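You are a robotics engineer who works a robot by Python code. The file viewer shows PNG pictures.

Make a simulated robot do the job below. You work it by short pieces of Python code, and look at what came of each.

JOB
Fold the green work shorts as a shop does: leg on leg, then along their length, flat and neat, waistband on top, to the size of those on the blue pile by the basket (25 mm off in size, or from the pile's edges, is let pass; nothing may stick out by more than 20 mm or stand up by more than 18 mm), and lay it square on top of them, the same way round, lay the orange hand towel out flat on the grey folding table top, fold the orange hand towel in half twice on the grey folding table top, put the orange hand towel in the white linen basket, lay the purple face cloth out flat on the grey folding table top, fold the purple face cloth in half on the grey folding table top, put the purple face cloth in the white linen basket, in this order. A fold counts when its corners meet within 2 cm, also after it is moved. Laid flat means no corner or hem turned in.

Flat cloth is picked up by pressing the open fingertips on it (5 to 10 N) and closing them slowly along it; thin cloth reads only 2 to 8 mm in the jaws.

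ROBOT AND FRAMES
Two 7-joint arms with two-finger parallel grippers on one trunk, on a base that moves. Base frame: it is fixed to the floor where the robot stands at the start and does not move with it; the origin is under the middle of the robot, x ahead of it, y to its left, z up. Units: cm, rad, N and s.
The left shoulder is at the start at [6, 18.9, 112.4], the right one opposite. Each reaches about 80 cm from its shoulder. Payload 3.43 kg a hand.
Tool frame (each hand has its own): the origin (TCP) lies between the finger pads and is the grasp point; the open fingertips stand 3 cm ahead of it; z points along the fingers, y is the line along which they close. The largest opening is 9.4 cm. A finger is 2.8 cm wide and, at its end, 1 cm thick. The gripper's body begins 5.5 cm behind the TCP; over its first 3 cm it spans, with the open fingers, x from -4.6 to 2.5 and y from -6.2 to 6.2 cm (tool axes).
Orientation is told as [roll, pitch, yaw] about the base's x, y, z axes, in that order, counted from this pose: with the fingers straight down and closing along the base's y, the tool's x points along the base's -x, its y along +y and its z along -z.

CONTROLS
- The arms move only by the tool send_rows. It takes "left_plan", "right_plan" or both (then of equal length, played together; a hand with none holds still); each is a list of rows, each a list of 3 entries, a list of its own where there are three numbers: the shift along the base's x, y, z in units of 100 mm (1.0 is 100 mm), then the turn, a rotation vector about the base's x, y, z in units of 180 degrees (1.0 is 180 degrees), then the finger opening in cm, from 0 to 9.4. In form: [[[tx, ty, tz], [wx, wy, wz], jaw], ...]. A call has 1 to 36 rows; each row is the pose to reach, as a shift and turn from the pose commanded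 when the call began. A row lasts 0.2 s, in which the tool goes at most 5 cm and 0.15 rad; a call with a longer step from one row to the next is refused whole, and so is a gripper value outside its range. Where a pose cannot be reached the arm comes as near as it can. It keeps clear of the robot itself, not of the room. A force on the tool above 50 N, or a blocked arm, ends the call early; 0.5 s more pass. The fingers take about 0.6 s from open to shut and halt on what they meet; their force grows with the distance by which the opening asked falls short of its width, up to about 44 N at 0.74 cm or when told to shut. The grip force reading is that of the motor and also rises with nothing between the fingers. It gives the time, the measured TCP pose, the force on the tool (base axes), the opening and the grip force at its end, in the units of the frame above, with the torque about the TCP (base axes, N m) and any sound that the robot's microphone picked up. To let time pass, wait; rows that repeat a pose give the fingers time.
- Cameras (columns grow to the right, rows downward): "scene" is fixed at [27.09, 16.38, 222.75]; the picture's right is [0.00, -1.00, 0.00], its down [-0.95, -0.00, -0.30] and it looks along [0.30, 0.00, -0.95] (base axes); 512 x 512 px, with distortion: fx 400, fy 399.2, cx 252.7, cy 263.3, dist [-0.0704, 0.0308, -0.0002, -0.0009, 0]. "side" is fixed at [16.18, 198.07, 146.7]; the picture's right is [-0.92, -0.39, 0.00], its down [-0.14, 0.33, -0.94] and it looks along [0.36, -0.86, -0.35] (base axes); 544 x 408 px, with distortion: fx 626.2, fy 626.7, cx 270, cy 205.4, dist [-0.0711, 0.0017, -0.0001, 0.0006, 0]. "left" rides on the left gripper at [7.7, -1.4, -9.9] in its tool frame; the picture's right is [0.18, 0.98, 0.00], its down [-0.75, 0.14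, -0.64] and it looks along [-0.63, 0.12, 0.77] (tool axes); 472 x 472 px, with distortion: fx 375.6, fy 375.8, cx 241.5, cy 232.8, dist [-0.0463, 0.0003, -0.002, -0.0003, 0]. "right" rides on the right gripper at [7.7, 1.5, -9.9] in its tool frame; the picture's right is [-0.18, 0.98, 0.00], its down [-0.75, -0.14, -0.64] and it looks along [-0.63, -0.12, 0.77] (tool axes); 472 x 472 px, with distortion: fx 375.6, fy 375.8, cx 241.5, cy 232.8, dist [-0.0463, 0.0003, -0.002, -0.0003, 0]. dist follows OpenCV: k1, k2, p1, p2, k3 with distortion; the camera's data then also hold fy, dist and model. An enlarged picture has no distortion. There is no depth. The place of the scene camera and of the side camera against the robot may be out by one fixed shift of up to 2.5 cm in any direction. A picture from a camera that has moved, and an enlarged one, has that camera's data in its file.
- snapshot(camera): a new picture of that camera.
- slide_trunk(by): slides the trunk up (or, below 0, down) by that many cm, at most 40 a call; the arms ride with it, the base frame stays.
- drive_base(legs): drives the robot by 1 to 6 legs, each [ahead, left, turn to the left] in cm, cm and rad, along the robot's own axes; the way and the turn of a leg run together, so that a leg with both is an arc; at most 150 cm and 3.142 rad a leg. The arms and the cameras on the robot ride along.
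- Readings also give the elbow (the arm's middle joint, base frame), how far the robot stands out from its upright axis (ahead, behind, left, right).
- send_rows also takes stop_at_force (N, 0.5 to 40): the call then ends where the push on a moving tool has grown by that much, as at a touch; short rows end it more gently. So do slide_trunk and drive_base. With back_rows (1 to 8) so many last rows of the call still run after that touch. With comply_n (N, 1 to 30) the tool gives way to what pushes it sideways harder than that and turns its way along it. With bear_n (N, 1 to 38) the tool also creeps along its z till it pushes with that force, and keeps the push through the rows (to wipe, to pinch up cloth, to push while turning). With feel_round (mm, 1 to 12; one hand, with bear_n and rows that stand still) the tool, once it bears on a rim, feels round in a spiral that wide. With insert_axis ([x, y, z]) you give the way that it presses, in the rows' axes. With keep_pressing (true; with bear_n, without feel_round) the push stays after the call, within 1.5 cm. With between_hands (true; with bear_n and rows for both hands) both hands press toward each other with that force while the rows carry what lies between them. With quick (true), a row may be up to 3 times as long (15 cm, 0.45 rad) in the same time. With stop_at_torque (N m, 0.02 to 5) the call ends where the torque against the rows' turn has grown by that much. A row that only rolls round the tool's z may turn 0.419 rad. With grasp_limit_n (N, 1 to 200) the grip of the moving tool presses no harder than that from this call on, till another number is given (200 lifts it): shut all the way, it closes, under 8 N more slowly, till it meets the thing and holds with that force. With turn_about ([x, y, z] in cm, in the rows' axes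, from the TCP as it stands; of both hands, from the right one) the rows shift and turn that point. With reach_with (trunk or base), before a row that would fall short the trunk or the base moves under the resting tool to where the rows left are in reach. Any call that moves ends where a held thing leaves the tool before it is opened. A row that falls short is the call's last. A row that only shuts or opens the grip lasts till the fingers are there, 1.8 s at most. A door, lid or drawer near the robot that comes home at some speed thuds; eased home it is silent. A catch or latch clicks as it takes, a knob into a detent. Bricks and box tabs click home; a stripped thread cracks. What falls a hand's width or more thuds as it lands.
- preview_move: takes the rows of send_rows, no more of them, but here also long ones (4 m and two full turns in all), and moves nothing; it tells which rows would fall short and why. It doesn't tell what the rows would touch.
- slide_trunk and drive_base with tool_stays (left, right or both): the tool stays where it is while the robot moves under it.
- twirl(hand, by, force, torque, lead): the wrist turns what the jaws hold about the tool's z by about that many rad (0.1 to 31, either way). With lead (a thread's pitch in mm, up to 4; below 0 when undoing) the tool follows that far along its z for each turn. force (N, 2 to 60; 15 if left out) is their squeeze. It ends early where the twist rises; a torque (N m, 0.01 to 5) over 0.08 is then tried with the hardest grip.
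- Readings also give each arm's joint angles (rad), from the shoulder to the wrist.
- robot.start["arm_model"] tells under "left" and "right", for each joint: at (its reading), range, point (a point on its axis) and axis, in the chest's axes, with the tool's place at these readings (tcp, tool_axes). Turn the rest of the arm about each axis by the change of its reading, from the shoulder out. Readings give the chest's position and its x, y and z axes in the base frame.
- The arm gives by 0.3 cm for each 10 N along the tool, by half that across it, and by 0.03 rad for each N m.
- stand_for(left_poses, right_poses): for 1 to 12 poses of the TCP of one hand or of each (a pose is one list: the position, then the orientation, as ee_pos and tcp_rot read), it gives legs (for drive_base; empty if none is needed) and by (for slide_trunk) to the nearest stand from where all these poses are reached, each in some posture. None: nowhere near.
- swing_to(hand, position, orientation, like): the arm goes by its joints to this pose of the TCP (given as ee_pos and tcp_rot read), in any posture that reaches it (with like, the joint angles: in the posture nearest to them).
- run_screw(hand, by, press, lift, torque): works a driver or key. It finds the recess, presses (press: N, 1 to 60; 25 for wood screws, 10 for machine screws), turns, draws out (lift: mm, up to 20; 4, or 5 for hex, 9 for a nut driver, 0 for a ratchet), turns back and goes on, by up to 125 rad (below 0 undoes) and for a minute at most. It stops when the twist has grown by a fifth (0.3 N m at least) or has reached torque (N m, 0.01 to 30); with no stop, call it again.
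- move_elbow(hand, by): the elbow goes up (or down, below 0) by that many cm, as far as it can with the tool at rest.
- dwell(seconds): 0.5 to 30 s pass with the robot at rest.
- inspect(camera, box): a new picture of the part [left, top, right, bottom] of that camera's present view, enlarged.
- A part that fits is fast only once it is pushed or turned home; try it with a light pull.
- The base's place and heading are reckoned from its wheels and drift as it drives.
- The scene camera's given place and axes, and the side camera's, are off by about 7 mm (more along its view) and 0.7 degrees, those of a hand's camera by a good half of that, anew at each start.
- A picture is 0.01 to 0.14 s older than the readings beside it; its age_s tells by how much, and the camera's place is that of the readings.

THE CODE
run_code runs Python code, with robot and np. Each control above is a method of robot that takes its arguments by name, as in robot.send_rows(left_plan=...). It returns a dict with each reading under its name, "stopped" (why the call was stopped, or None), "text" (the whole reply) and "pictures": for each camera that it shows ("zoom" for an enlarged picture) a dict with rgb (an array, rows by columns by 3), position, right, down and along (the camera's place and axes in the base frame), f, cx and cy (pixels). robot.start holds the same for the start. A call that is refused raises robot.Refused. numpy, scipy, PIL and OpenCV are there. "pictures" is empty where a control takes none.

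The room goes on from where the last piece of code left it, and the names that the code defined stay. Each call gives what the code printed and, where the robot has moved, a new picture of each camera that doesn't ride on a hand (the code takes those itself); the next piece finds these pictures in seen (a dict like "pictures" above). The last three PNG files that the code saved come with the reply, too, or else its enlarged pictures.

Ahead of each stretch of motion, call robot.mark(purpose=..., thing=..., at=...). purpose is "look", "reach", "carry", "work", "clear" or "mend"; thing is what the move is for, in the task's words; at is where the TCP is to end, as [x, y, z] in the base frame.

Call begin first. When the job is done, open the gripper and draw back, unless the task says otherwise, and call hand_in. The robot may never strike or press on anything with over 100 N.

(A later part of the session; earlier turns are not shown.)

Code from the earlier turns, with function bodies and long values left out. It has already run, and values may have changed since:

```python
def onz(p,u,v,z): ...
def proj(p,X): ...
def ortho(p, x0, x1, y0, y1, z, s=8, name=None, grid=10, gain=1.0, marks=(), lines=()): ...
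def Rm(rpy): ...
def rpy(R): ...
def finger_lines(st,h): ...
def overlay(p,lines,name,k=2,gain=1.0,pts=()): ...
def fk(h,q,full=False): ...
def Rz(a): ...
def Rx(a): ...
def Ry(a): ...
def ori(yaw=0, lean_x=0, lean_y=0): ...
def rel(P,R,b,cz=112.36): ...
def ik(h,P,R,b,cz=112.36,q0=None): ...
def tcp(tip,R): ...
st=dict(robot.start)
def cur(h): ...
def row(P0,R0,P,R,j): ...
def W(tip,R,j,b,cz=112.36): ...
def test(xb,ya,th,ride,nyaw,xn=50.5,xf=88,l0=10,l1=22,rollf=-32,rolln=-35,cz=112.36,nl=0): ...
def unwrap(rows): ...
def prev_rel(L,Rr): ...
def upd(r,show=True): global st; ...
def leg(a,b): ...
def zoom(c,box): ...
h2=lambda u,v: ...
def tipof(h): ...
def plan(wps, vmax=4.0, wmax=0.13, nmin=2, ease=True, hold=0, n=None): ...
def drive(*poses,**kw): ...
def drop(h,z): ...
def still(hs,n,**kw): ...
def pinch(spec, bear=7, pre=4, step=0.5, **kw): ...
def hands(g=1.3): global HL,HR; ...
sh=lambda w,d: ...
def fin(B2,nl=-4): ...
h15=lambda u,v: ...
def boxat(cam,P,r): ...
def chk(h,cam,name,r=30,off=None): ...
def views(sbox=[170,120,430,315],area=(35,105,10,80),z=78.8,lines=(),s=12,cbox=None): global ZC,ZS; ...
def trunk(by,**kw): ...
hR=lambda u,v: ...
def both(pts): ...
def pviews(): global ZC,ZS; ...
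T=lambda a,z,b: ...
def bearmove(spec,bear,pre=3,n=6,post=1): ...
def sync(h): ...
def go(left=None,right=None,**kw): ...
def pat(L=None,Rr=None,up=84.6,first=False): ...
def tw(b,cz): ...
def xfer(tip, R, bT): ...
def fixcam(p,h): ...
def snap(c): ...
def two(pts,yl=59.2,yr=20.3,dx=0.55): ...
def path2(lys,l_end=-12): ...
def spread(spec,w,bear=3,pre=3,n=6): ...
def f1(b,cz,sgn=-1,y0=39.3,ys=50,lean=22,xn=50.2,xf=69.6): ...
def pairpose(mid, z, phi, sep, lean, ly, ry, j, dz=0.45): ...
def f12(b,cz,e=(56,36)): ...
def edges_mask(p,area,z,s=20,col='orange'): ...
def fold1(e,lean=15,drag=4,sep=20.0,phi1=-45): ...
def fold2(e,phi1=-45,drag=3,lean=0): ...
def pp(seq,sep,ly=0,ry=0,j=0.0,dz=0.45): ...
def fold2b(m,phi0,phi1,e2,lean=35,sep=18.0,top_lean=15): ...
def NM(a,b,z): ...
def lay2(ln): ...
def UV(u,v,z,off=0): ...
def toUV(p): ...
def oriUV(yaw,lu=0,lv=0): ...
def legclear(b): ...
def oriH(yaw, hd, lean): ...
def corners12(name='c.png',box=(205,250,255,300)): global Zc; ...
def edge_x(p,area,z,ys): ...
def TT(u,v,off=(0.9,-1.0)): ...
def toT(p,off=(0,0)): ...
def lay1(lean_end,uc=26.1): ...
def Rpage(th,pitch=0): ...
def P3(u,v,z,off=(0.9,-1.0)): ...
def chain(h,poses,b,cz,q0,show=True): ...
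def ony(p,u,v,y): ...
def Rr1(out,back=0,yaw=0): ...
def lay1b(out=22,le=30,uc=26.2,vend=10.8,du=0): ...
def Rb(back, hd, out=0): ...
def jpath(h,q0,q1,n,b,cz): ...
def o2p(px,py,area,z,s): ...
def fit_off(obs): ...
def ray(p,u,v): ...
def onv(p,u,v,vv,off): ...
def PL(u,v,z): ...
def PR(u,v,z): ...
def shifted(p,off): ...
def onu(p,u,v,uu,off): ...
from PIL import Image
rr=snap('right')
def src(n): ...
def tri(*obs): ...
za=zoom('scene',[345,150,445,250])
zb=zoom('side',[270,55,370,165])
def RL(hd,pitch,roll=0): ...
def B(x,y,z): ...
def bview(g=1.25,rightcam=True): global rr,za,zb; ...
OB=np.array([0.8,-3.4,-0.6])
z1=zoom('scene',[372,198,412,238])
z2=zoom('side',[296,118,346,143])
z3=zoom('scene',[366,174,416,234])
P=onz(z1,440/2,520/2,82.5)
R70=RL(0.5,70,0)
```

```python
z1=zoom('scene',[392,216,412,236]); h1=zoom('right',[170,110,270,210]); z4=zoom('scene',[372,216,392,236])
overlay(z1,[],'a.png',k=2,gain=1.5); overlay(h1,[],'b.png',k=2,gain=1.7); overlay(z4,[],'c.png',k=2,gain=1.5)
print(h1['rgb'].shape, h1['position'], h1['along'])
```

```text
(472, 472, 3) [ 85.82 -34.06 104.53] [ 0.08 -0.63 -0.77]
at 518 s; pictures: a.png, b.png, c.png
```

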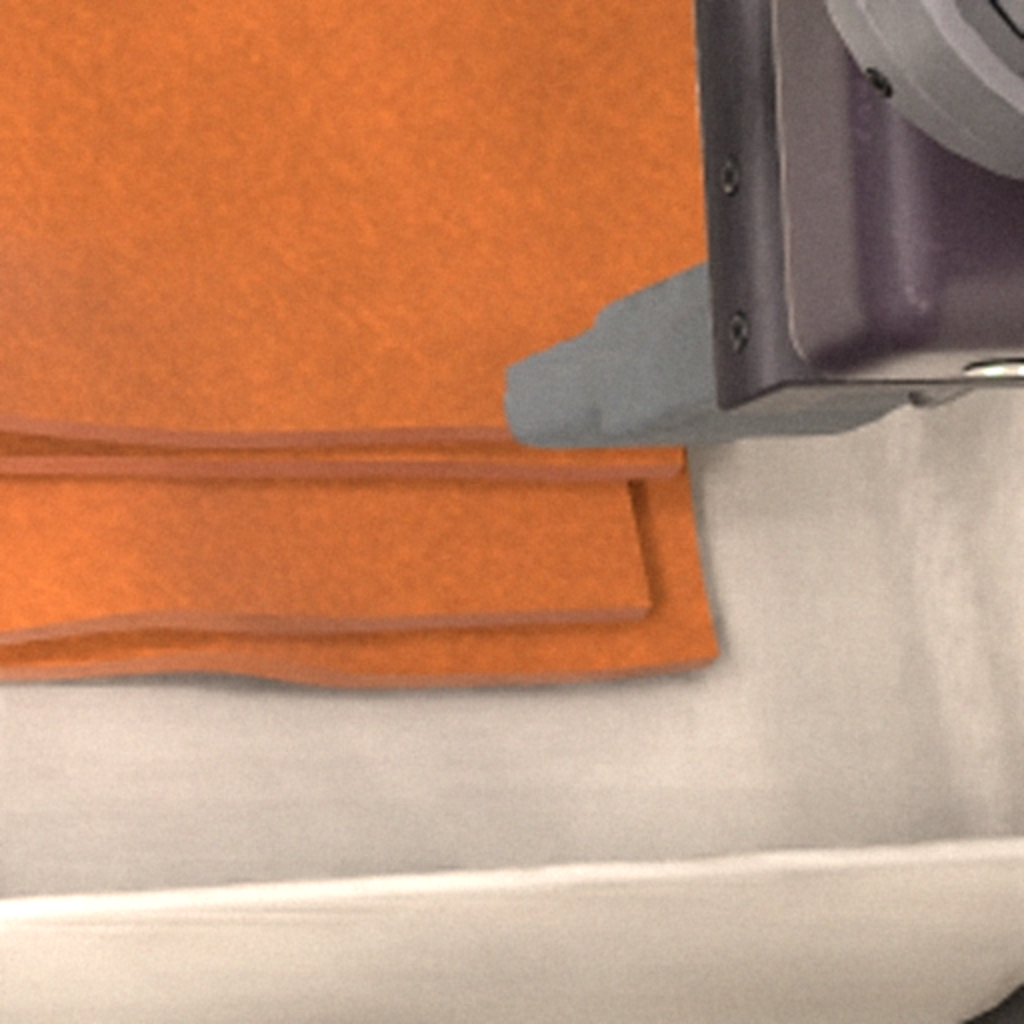

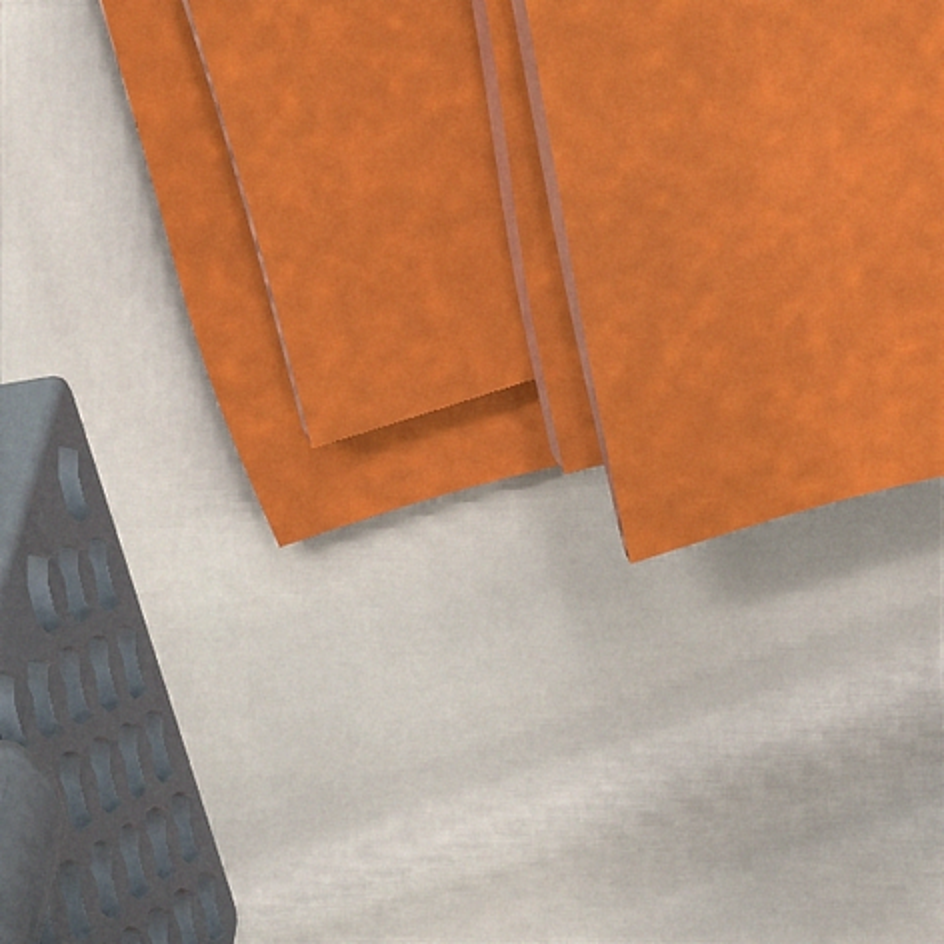

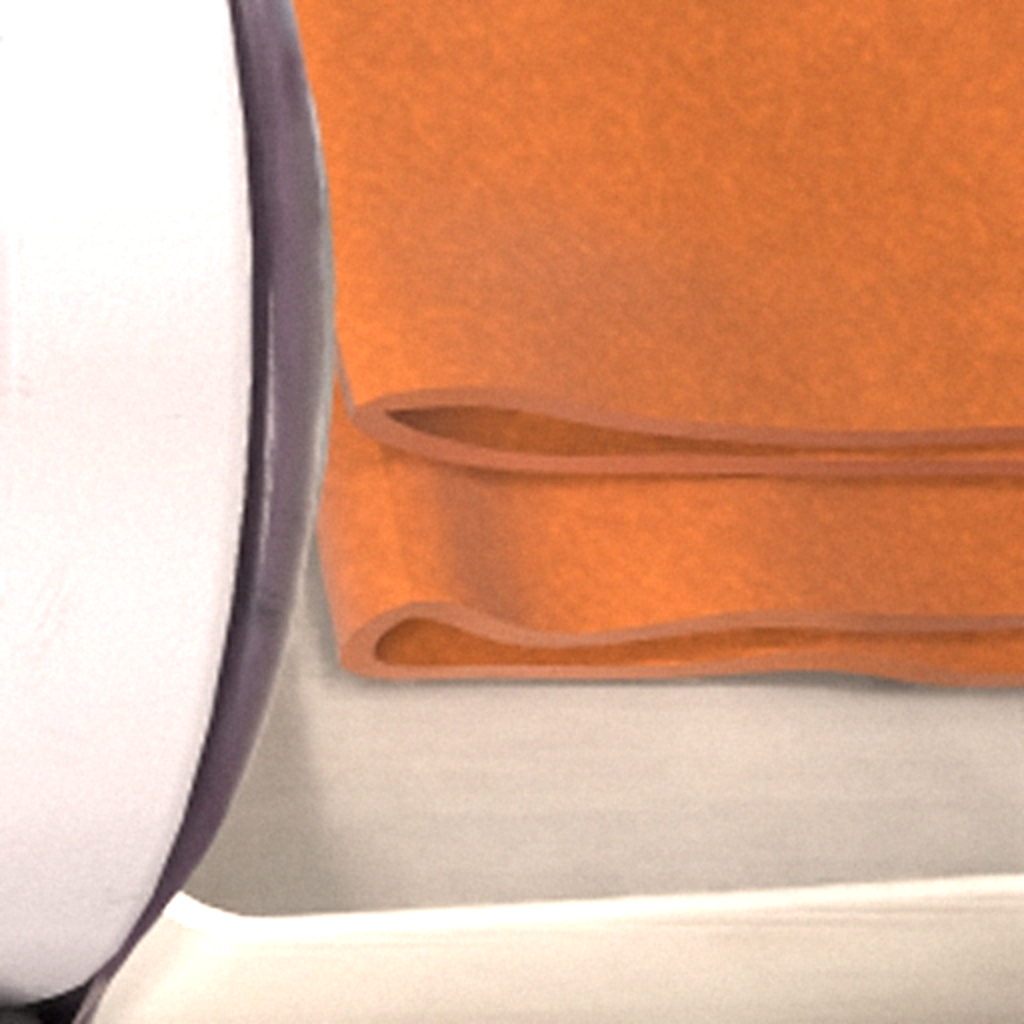

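```python
def shifted(p,off):
    q=dict(p); q['position']=np.array(p['position'])-np.array(off); return q
h1c=shifted(h1,OB)
pts={'L1':((718,655),(280,546)),'L2':((648,606),(312,447)),'L3':((684,464),(565,473))}
C={}
for k,(a,b) in pts.items():
    C[k]=tri((z1,a[0]/2,a[1]/2),(h1c,b[0]/2,b[1]/2)); print(k,C[k])
for z in (80.5,81,81.5,82): P=onz(h1c,632/2,562/2,z); print(z,P,np.array(proj(zb,P))*2,np.array(proj(z1,P))*2)
for k,(a,b) in pts.items():
    for z in (79.3,80,80.7): print(k,z,onz(h1c,b[0]/2,b[1]/2,z),onz(z1,a[0]/2,a[1]/2,z))
```

```text
L1 (array([ 85.67, -43.91,  80.28]), [0.08, 0.08])
L2 (array([ 86.08, -42.82,  80.95]), [0.07, 0.07])
L3 (array([ 87.85, -43.32,  81.44]), [0.05, 0.05])
80.5 [ 88.31 -44.69  80.5 ] [725.74 599.88] [755.1  461.38]
81 [ 88.25 -44.41  81.  ] [725.73 591.32] [748.3  450.73]
81.5 [ 88.18 -44.12  81.5 ] [725.72 582.72] [741.46 440.01]
82 [ 88.11 -43.84  82.  ] [725.7  574.09] [734.58 429.23]
L1 79.3 [ 85.68 -44.35  79.3 ] [ 86.11 -44.41  79.3 ]
L1 80 [ 85.66 -43.97  80.  ] [ 85.82 -44.12  80.  ]
L1 80.7 [ 85.64 -43.6   80.7 ] [ 85.54 -43.82  80.7 ]
L2 79.3 [ 86.14 -43.58  79.3 ] [ 86.8  -43.58  79.3 ]
L2 80 [ 86.11 -43.23  80.  ] [ 86.5  -43.29  80.  ]
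L2 80.7 [ 86.08 -42.88  80.7 ] [ 86.21 -43.    80.7 ]
L3 79.3 [ 88.08 -44.41  79.3 ] [ 88.79 -44.28  79.3 ]
L3 80 [ 88.   -44.04  80.  ] [ 88.49 -43.98  80.  ]
L3 80.7 [ 87.92 -43.66  80.7 ] [ 88.19 -43.69  80.7 ]
at 518 s; pictures: none, as the robot has not moved
```

```python
R60=RL(0.5,60,0)
wp=[(B(97,-38.5,90.5),RL(0.5,66,0),2.0),(B(106.1,-38.5,85.2),R60,0.0)]
go(right=wp,dry=True)
print(ik('right',tcp(B(106.1,-38.5,82.8),R60),R60,tuple(st['robot x, y, heading']),123.05,np.array(st['right_joint angles'])))
def bview2(g=1.4):
    global za,zb,rr
    za=zoom('scene',[362,165,422,238]); zb=zoom('side',[286,112,346,147])
    overlay(za,[],'a.png',k=2,gain=g); overlay(zb,[],'b.png',k=2,gain=g+.2)
    rr=snap('right'); Image.fromarray(rr['rgb']).resize((944,944),Image.LANCZOS).save('c.png')
```

```text
PREVIEW 6 rows: every row is in reach
(array([ 0.02,  1.47,  0.07,  0.93, -0.05,  0.15,  1.63]), np.float64(5.4466524382468014e-05))
at 518 s; pictures: scene, side
```

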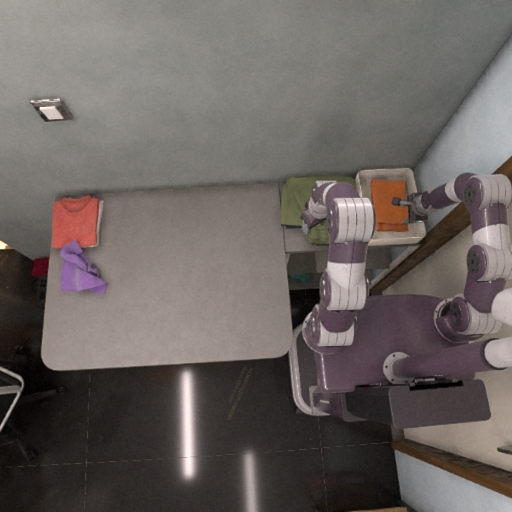

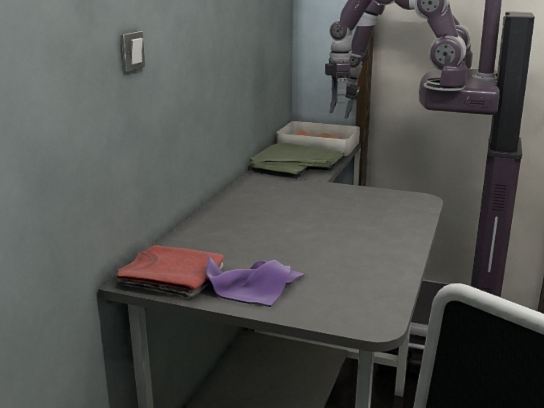

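```python
R52=RL(0.5,52,0)
robot.mark(purpose='mend',thing='orange hand towel',at=list(tcp(B(106.1,-38.5,83),R52)))
go(right=[(B(97,-38.5,90.5),RL(0.5,62,0),2.0),(B(106.1,-38.5,85.0),R52,0.0)],vmax=3,hold=2)
print(st['right_joint angles'])
bview2()
```

```text
t 519.6 stopped: None base [37.11, -24.57, 0.046] cz [37.34, -24.35, 123.05]
  left tip [ 76.79  -5.04 104.61] rot [0.004, 0.002, 0.573] F [0.2, 0.6, 0.5] jaw 4.89 grip 0.0
  right tip [106.75 -41.75  84.49] rot [0.663, 0.002, -1.557] F [-0.3, 0.5, -1.0] jaw 0.0 grip 34.3
  extra {'left_mean force': [0.21, 0.39, 0.34], 'right_mean force': [0.27, 0.31, -0.99], "right joints allow a turn about the tool's z of": [1.396, -6.283]}
[0.028, 1.114, 0.777, 0.565, -0.091, 0.023, 1.667]
at 520 s; pictures: scene, side, a.png, b.png, c.png
```

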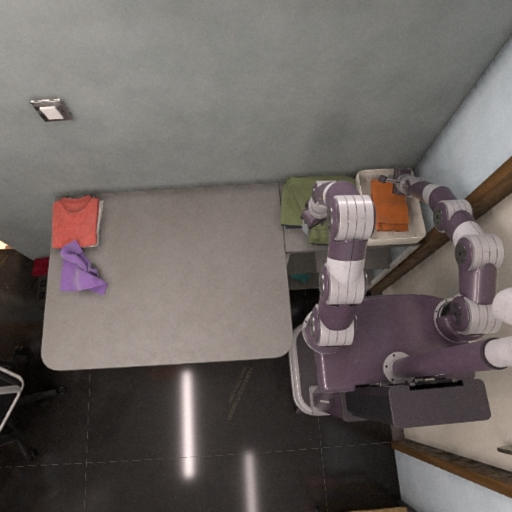

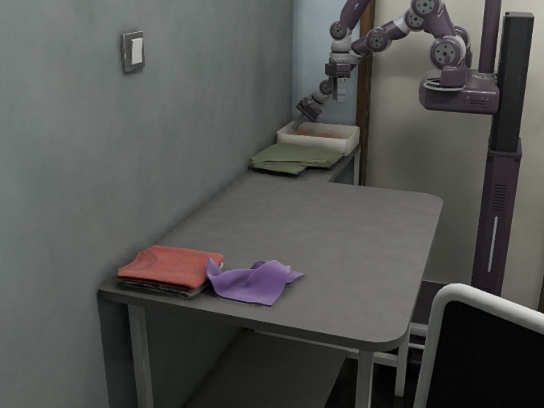

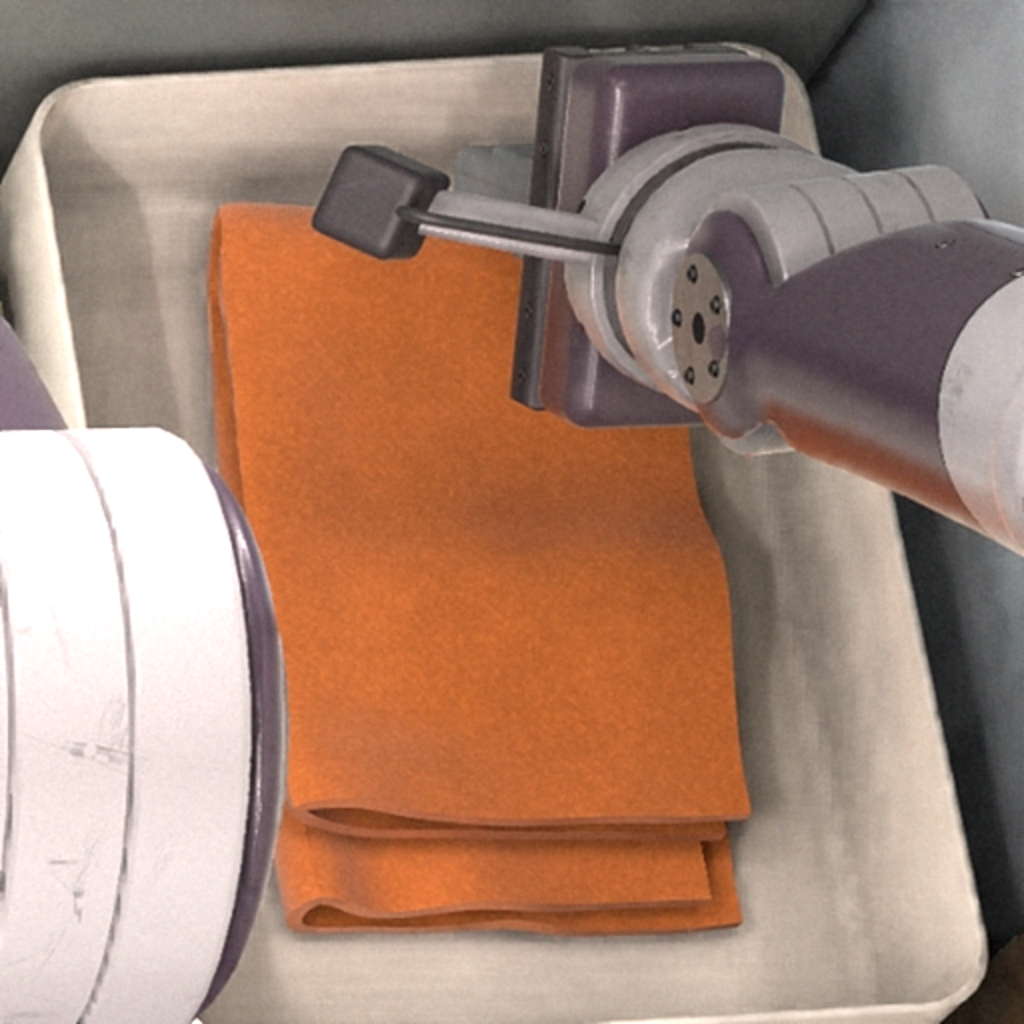

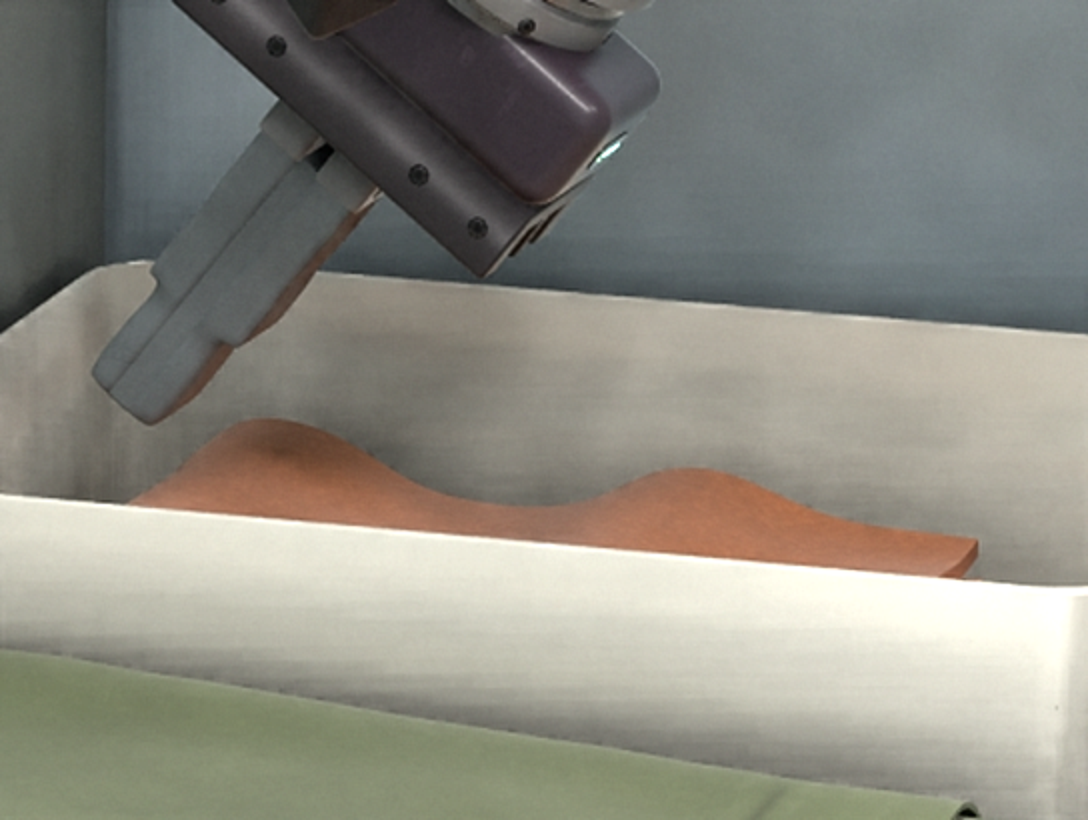

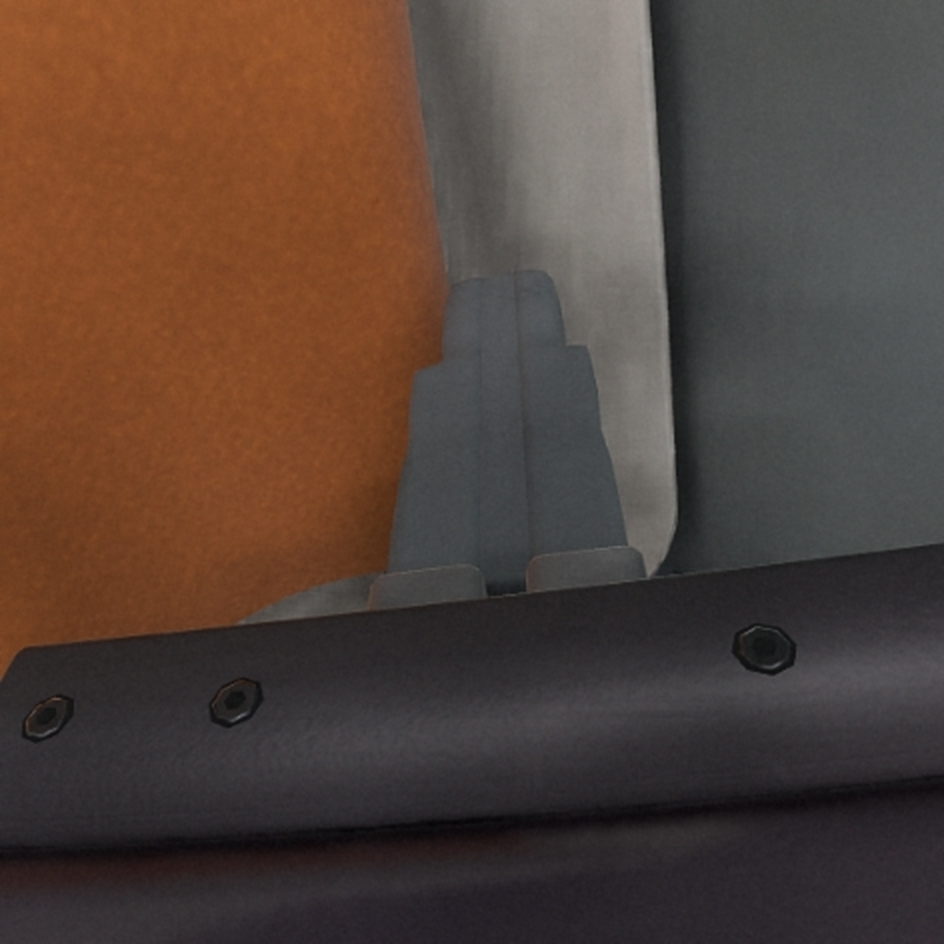

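```python
print('tip up corner',tri((za,456/2,155/2),(zb,93/2,375/2)))
for y in (-36.9,-37.3): print('low corner',ony(zb,150/2,424/2,y))
for (u,v) in [(200,450),(275,419),(400,472),(530,506),(690,468),(850,520),(977,540)]: print(ony(zb,u/2,v/2,-44.1))
print('corner4',tri((za,749/2,812/2),(zb,977/2,540/2)))
print('ruck',tri((za,720/2,550/2),(zb,690/2,468/2)))
```

```text
tip up corner (array([106.33, -36.31,  85.81]), [0.28, 0.28])
low corner [104.89 -36.9   84.56]
low corner [105.04 -37.3   84.45]
[106.35 -44.1   82.15]
[104.51 -44.1   83.07]
[101.4  -44.1   82.11]
[ 98.21 -44.1   81.62]
[ 94.37 -44.1   82.9 ]
[ 90.5  -44.1   82.06]
[ 87.48 -44.1   81.9 ]
corner4 (array([ 87.81, -43.82,  82.09]), [0.41, 0.41])
ruck (array([ 94.86, -43.42,  83.31]), [0.73, 0.73])
at 520 s; pictures: none, as the robot has not moved
```

```python
T0=B(106.1,-38.5,85.0)
go(right=[(T0+[0,0,-2.2],R52,0.0),(T0+[-1.4,0,-2.25],R52,0.0)],vmax=0.5,hold=2)
bview2()
```

```text
t 521.9 stopped: None base [37.11, -24.57, 0.046] cz [37.34, -24.35, 123.06]
  left tip [ 76.81  -5.04 104.6 ] rot [0.004, 0.002, 0.573] F [0.2, 0.6, 0.3] jaw 4.89 grip 0.1
  right tip [105.38 -41.81  82.26] rot [0.663, 0.002, -1.557] F [-0.4, 0.4, -0.8] jaw 0.0 grip 34.4
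  extra {'left_mean force': [0.17, 0.41, 0.2], 'right_mean force': [-0.21, 0.55, -0.68], "right joints allow a turn about the tool's z of": [4.189, -6.283]}
at 522 s; pictures: scene, side, a.png, b.png, c.png
```

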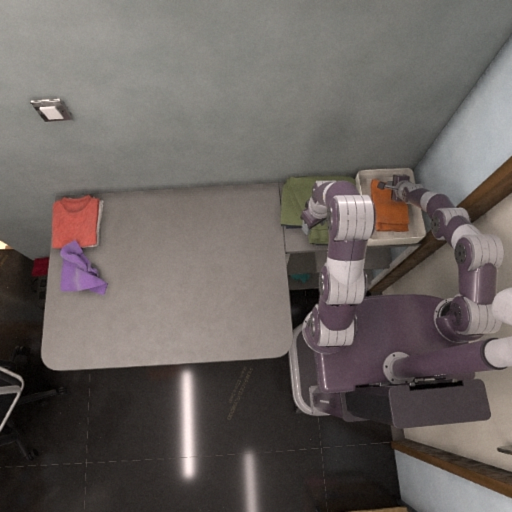

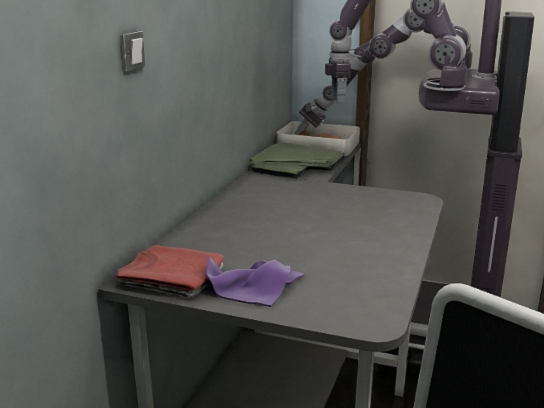

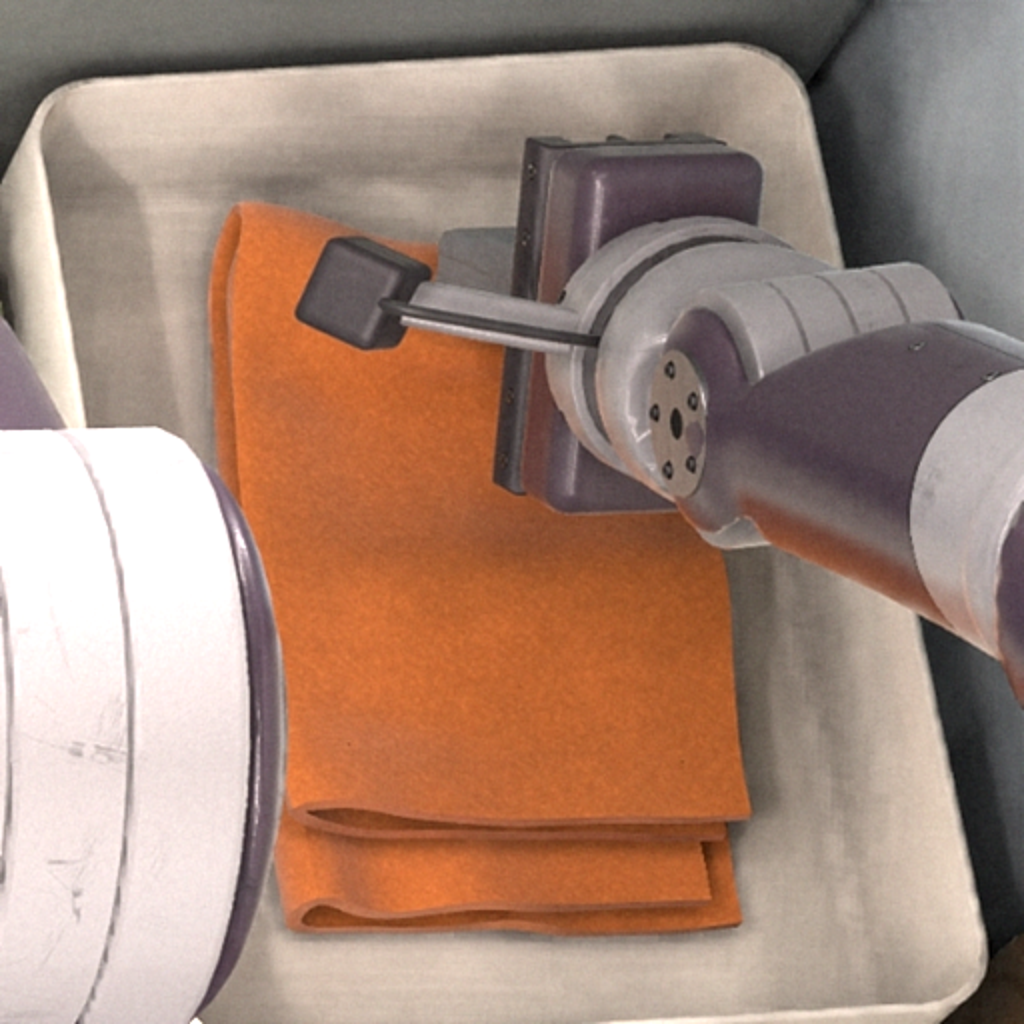

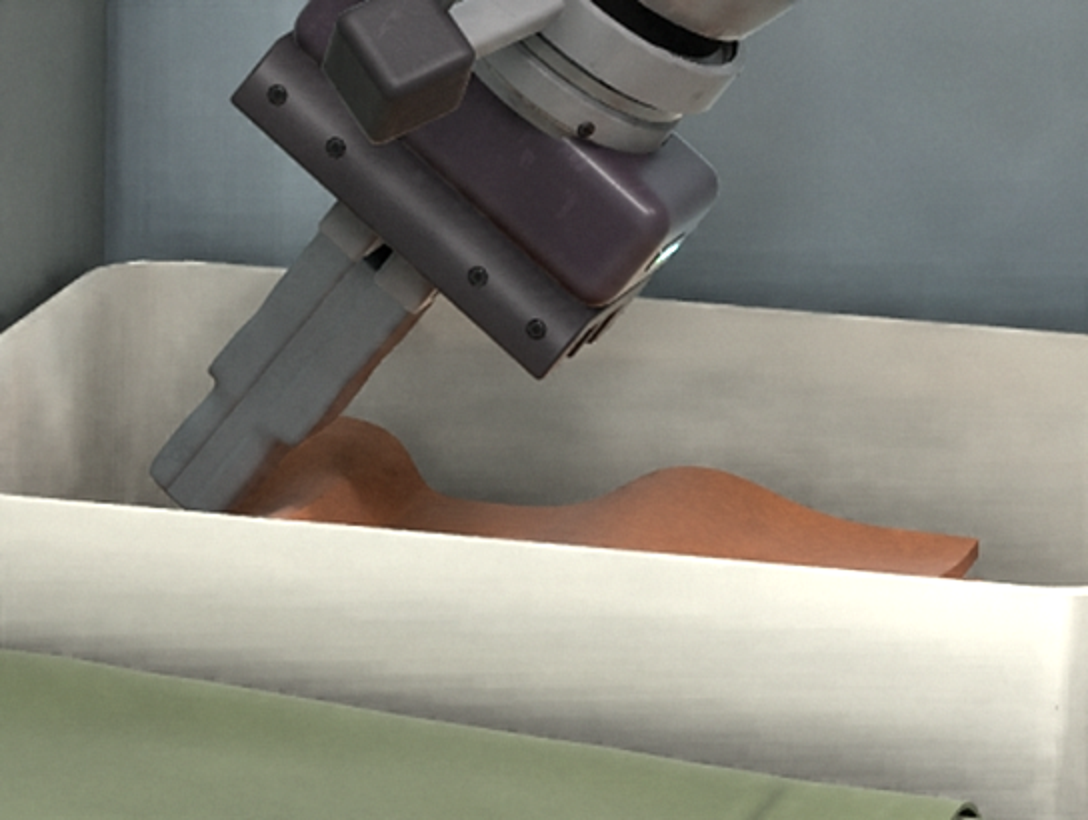

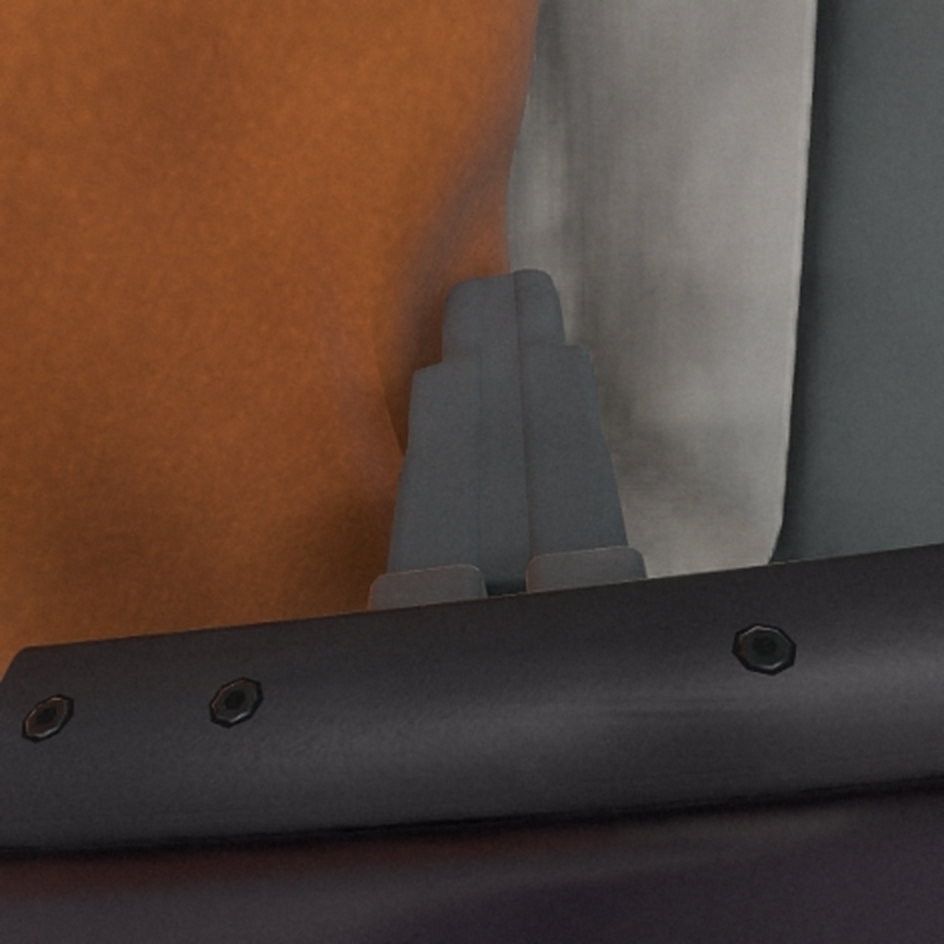

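```python
R92=RL(0.5,92,0)
q=np.array(st['right_joint angles'])
for bx in (37.1,42,44,46):
  for cz in (123,115):
    r=ik('right',tcp(B(102.5,-38.2,81),R92),R92,(bx,-24.5,0.046),cz,np.array([0,1.1,0.4,1.2,0,0.6,1.6]))
    r2=ik('right',tcp(B(92,-38.2,81),R92),R92,(bx,-24.5,0.046),cz,np.array([0,1.1,0.4,1.2,0,0.6,1.6]))
    print(bx,cz,r[0],round(r[1],3),r2[0],round(r2[1],3))
z5=zoom('scene',[270,290,370,390]); overlay(z5,[],'a.png',k=2,gain=1.6)
z6=zoom('scene',[280,200,440,360]); overlay(z6,[],'b.png',k=2,gain=1.6)
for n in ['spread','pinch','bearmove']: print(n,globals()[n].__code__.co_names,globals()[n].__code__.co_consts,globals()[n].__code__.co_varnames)
```

```text
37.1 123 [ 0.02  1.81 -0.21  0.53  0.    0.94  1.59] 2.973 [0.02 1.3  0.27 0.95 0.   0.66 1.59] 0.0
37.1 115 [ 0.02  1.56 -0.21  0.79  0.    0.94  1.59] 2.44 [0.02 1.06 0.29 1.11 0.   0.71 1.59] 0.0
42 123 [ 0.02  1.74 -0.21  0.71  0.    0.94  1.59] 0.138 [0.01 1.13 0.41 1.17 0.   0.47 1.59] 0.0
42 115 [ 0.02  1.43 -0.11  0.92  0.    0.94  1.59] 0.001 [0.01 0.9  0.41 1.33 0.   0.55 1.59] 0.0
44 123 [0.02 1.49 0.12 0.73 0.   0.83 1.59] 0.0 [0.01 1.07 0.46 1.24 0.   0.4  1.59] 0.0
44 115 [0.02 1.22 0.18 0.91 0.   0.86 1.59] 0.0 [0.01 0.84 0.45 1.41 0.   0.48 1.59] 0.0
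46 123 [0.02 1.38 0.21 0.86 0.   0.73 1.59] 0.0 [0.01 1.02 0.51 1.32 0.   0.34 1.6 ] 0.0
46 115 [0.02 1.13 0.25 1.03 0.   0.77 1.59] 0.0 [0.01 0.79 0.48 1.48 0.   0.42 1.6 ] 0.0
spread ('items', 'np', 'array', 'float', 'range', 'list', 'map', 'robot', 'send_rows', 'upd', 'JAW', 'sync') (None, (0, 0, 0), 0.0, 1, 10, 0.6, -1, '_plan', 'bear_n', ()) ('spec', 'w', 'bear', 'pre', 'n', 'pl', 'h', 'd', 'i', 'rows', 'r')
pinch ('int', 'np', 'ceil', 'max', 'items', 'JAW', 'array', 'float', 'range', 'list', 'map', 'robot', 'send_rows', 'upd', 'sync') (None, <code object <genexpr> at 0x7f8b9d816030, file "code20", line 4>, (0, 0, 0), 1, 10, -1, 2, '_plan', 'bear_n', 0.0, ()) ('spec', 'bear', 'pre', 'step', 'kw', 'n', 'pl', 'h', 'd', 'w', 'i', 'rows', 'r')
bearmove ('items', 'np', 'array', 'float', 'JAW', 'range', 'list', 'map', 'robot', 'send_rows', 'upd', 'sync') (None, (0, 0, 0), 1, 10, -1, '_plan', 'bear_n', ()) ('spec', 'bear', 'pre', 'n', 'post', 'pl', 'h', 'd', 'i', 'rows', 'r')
at 522 s; pictures: a.png, b.png
```

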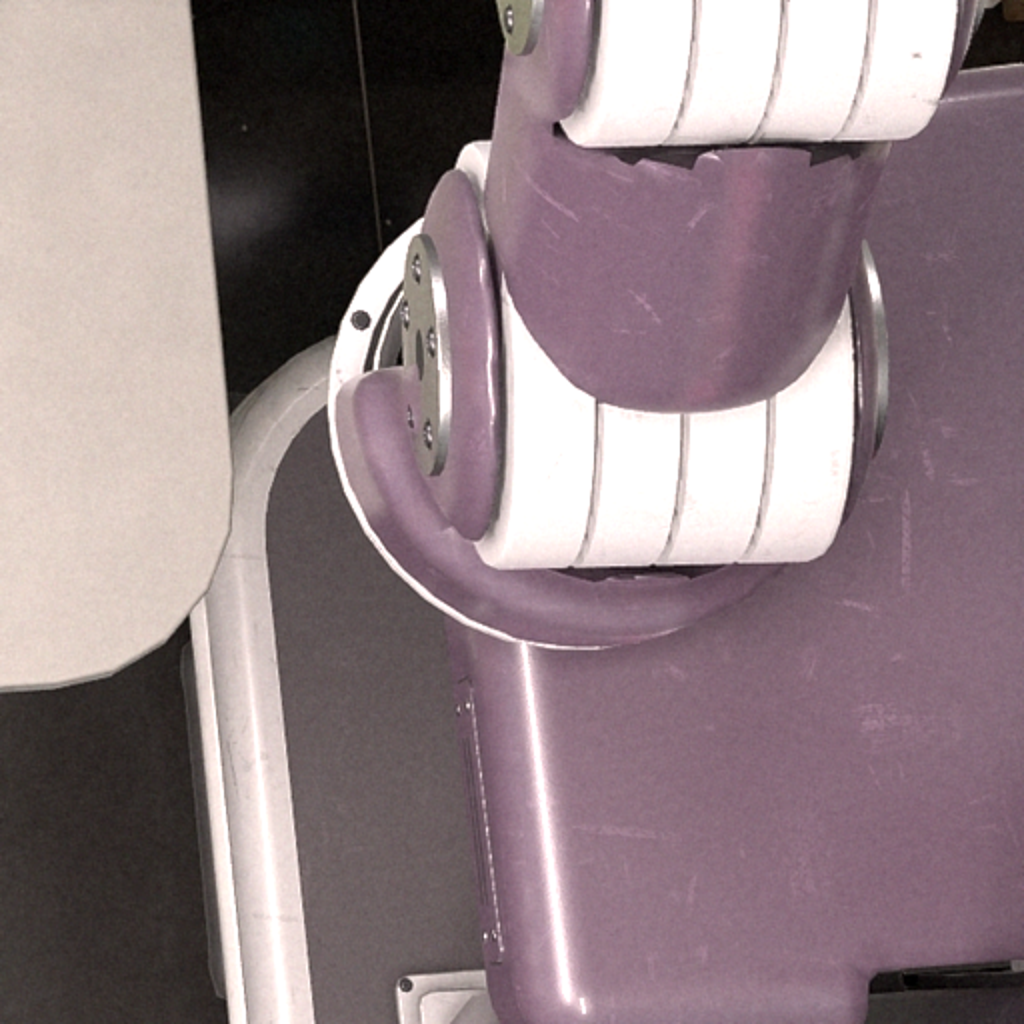

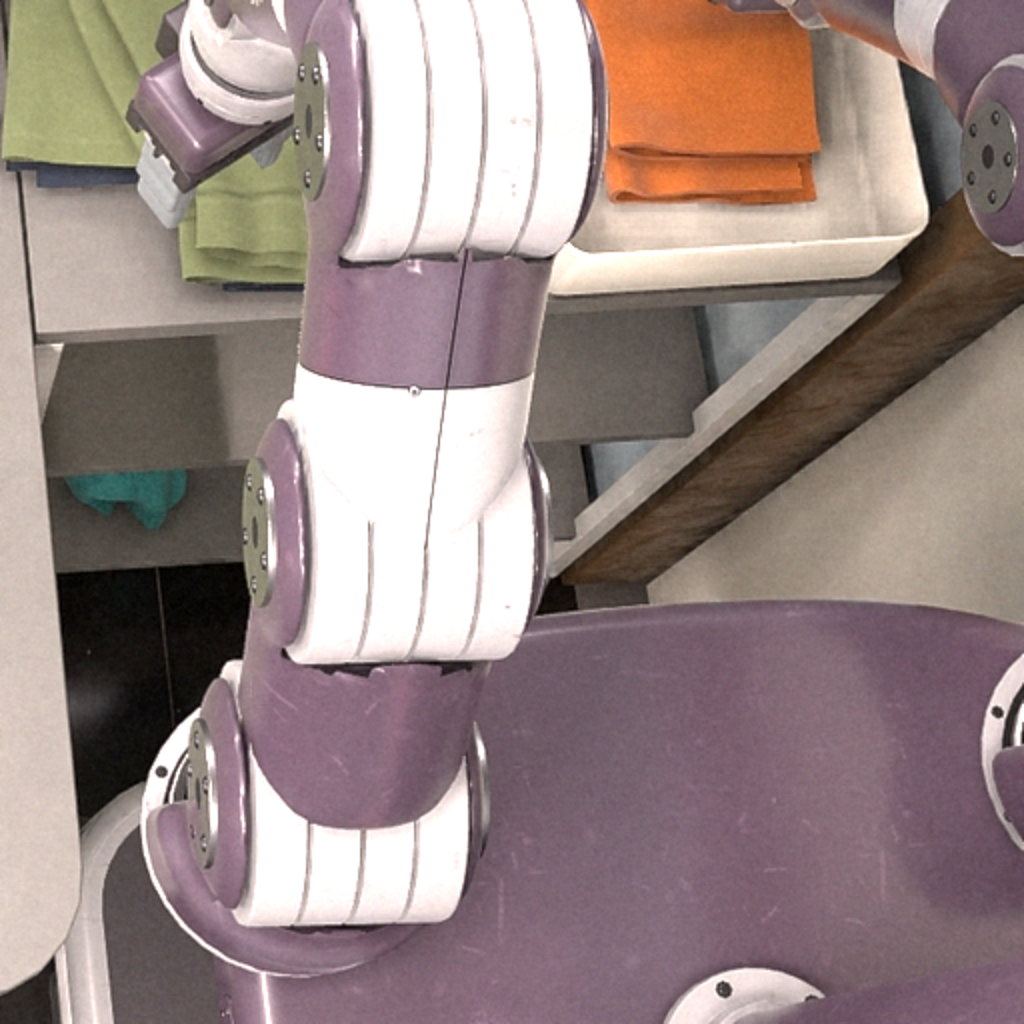

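```python
print(onz(z5,185/2,650/2,20),onz(z5,230/2,1000/2,25))
robot.mark(purpose='mend',thing='orange hand towel',at=list(tcp(B(102.4,-38.3,82.3),R92)))
wp=[(T0+[-1.6,0,0.2],R52,0.0),(B(99,-38.6,86),RL(0.5,72,0),2.5),(B(94.2,-38.7,85.6),R92,4.5)]
go(right=wp,dry=True)
go(right=wp,vmax=2.5,wmax=0.11)
drive((45.1,-24.3,2.6))
print(st['right_joint angles'])
bview2()
```

```text
[43.82 -1.25 20.  ] [27.35 -2.54 25.  ]
PREVIEW 9 rows: every row is in reach
t 524.2 stopped: None base [37.11, -24.57, 0.046] cz [37.34, -24.35, 123.05]
  left tip [ 76.79  -5.04 104.61] rot [0.004, 0.002, 0.573] F [0.2, 0.8, 0.1] jaw 4.89 grip 0.2
  right tip [ 94.8  -41.98  85.13] rot [-0.035, 0.002, -1.56] F [0.1, -0.3, 0.0] jaw 4.5 grip 0.0
  extra {"right joints allow a turn about the tool's z of": [1.396, -4.538]}
t 525.9 stopped: None base [45.09, -24.02, 0.047] cz [45.28, -24.03, 123.07]
  left tip [ 84.75  -4.78 104.6 ] rot [0.004, 0.002, 0.571] F [0.5, 0.3, -0.1] jaw 4.89 grip 0.0
  right tip [102.65 -41.75  85.13] rot [-0.035, 0.002, -1.562] F [-0.1, -0.2, 0.0] jaw 4.5 grip 0.1
[0.03, 1.093, 0.602, 0.641, 0.003, 0.84, 1.576]
at 526 s; pictures: scene, side, a.png, b.png, c.png
```

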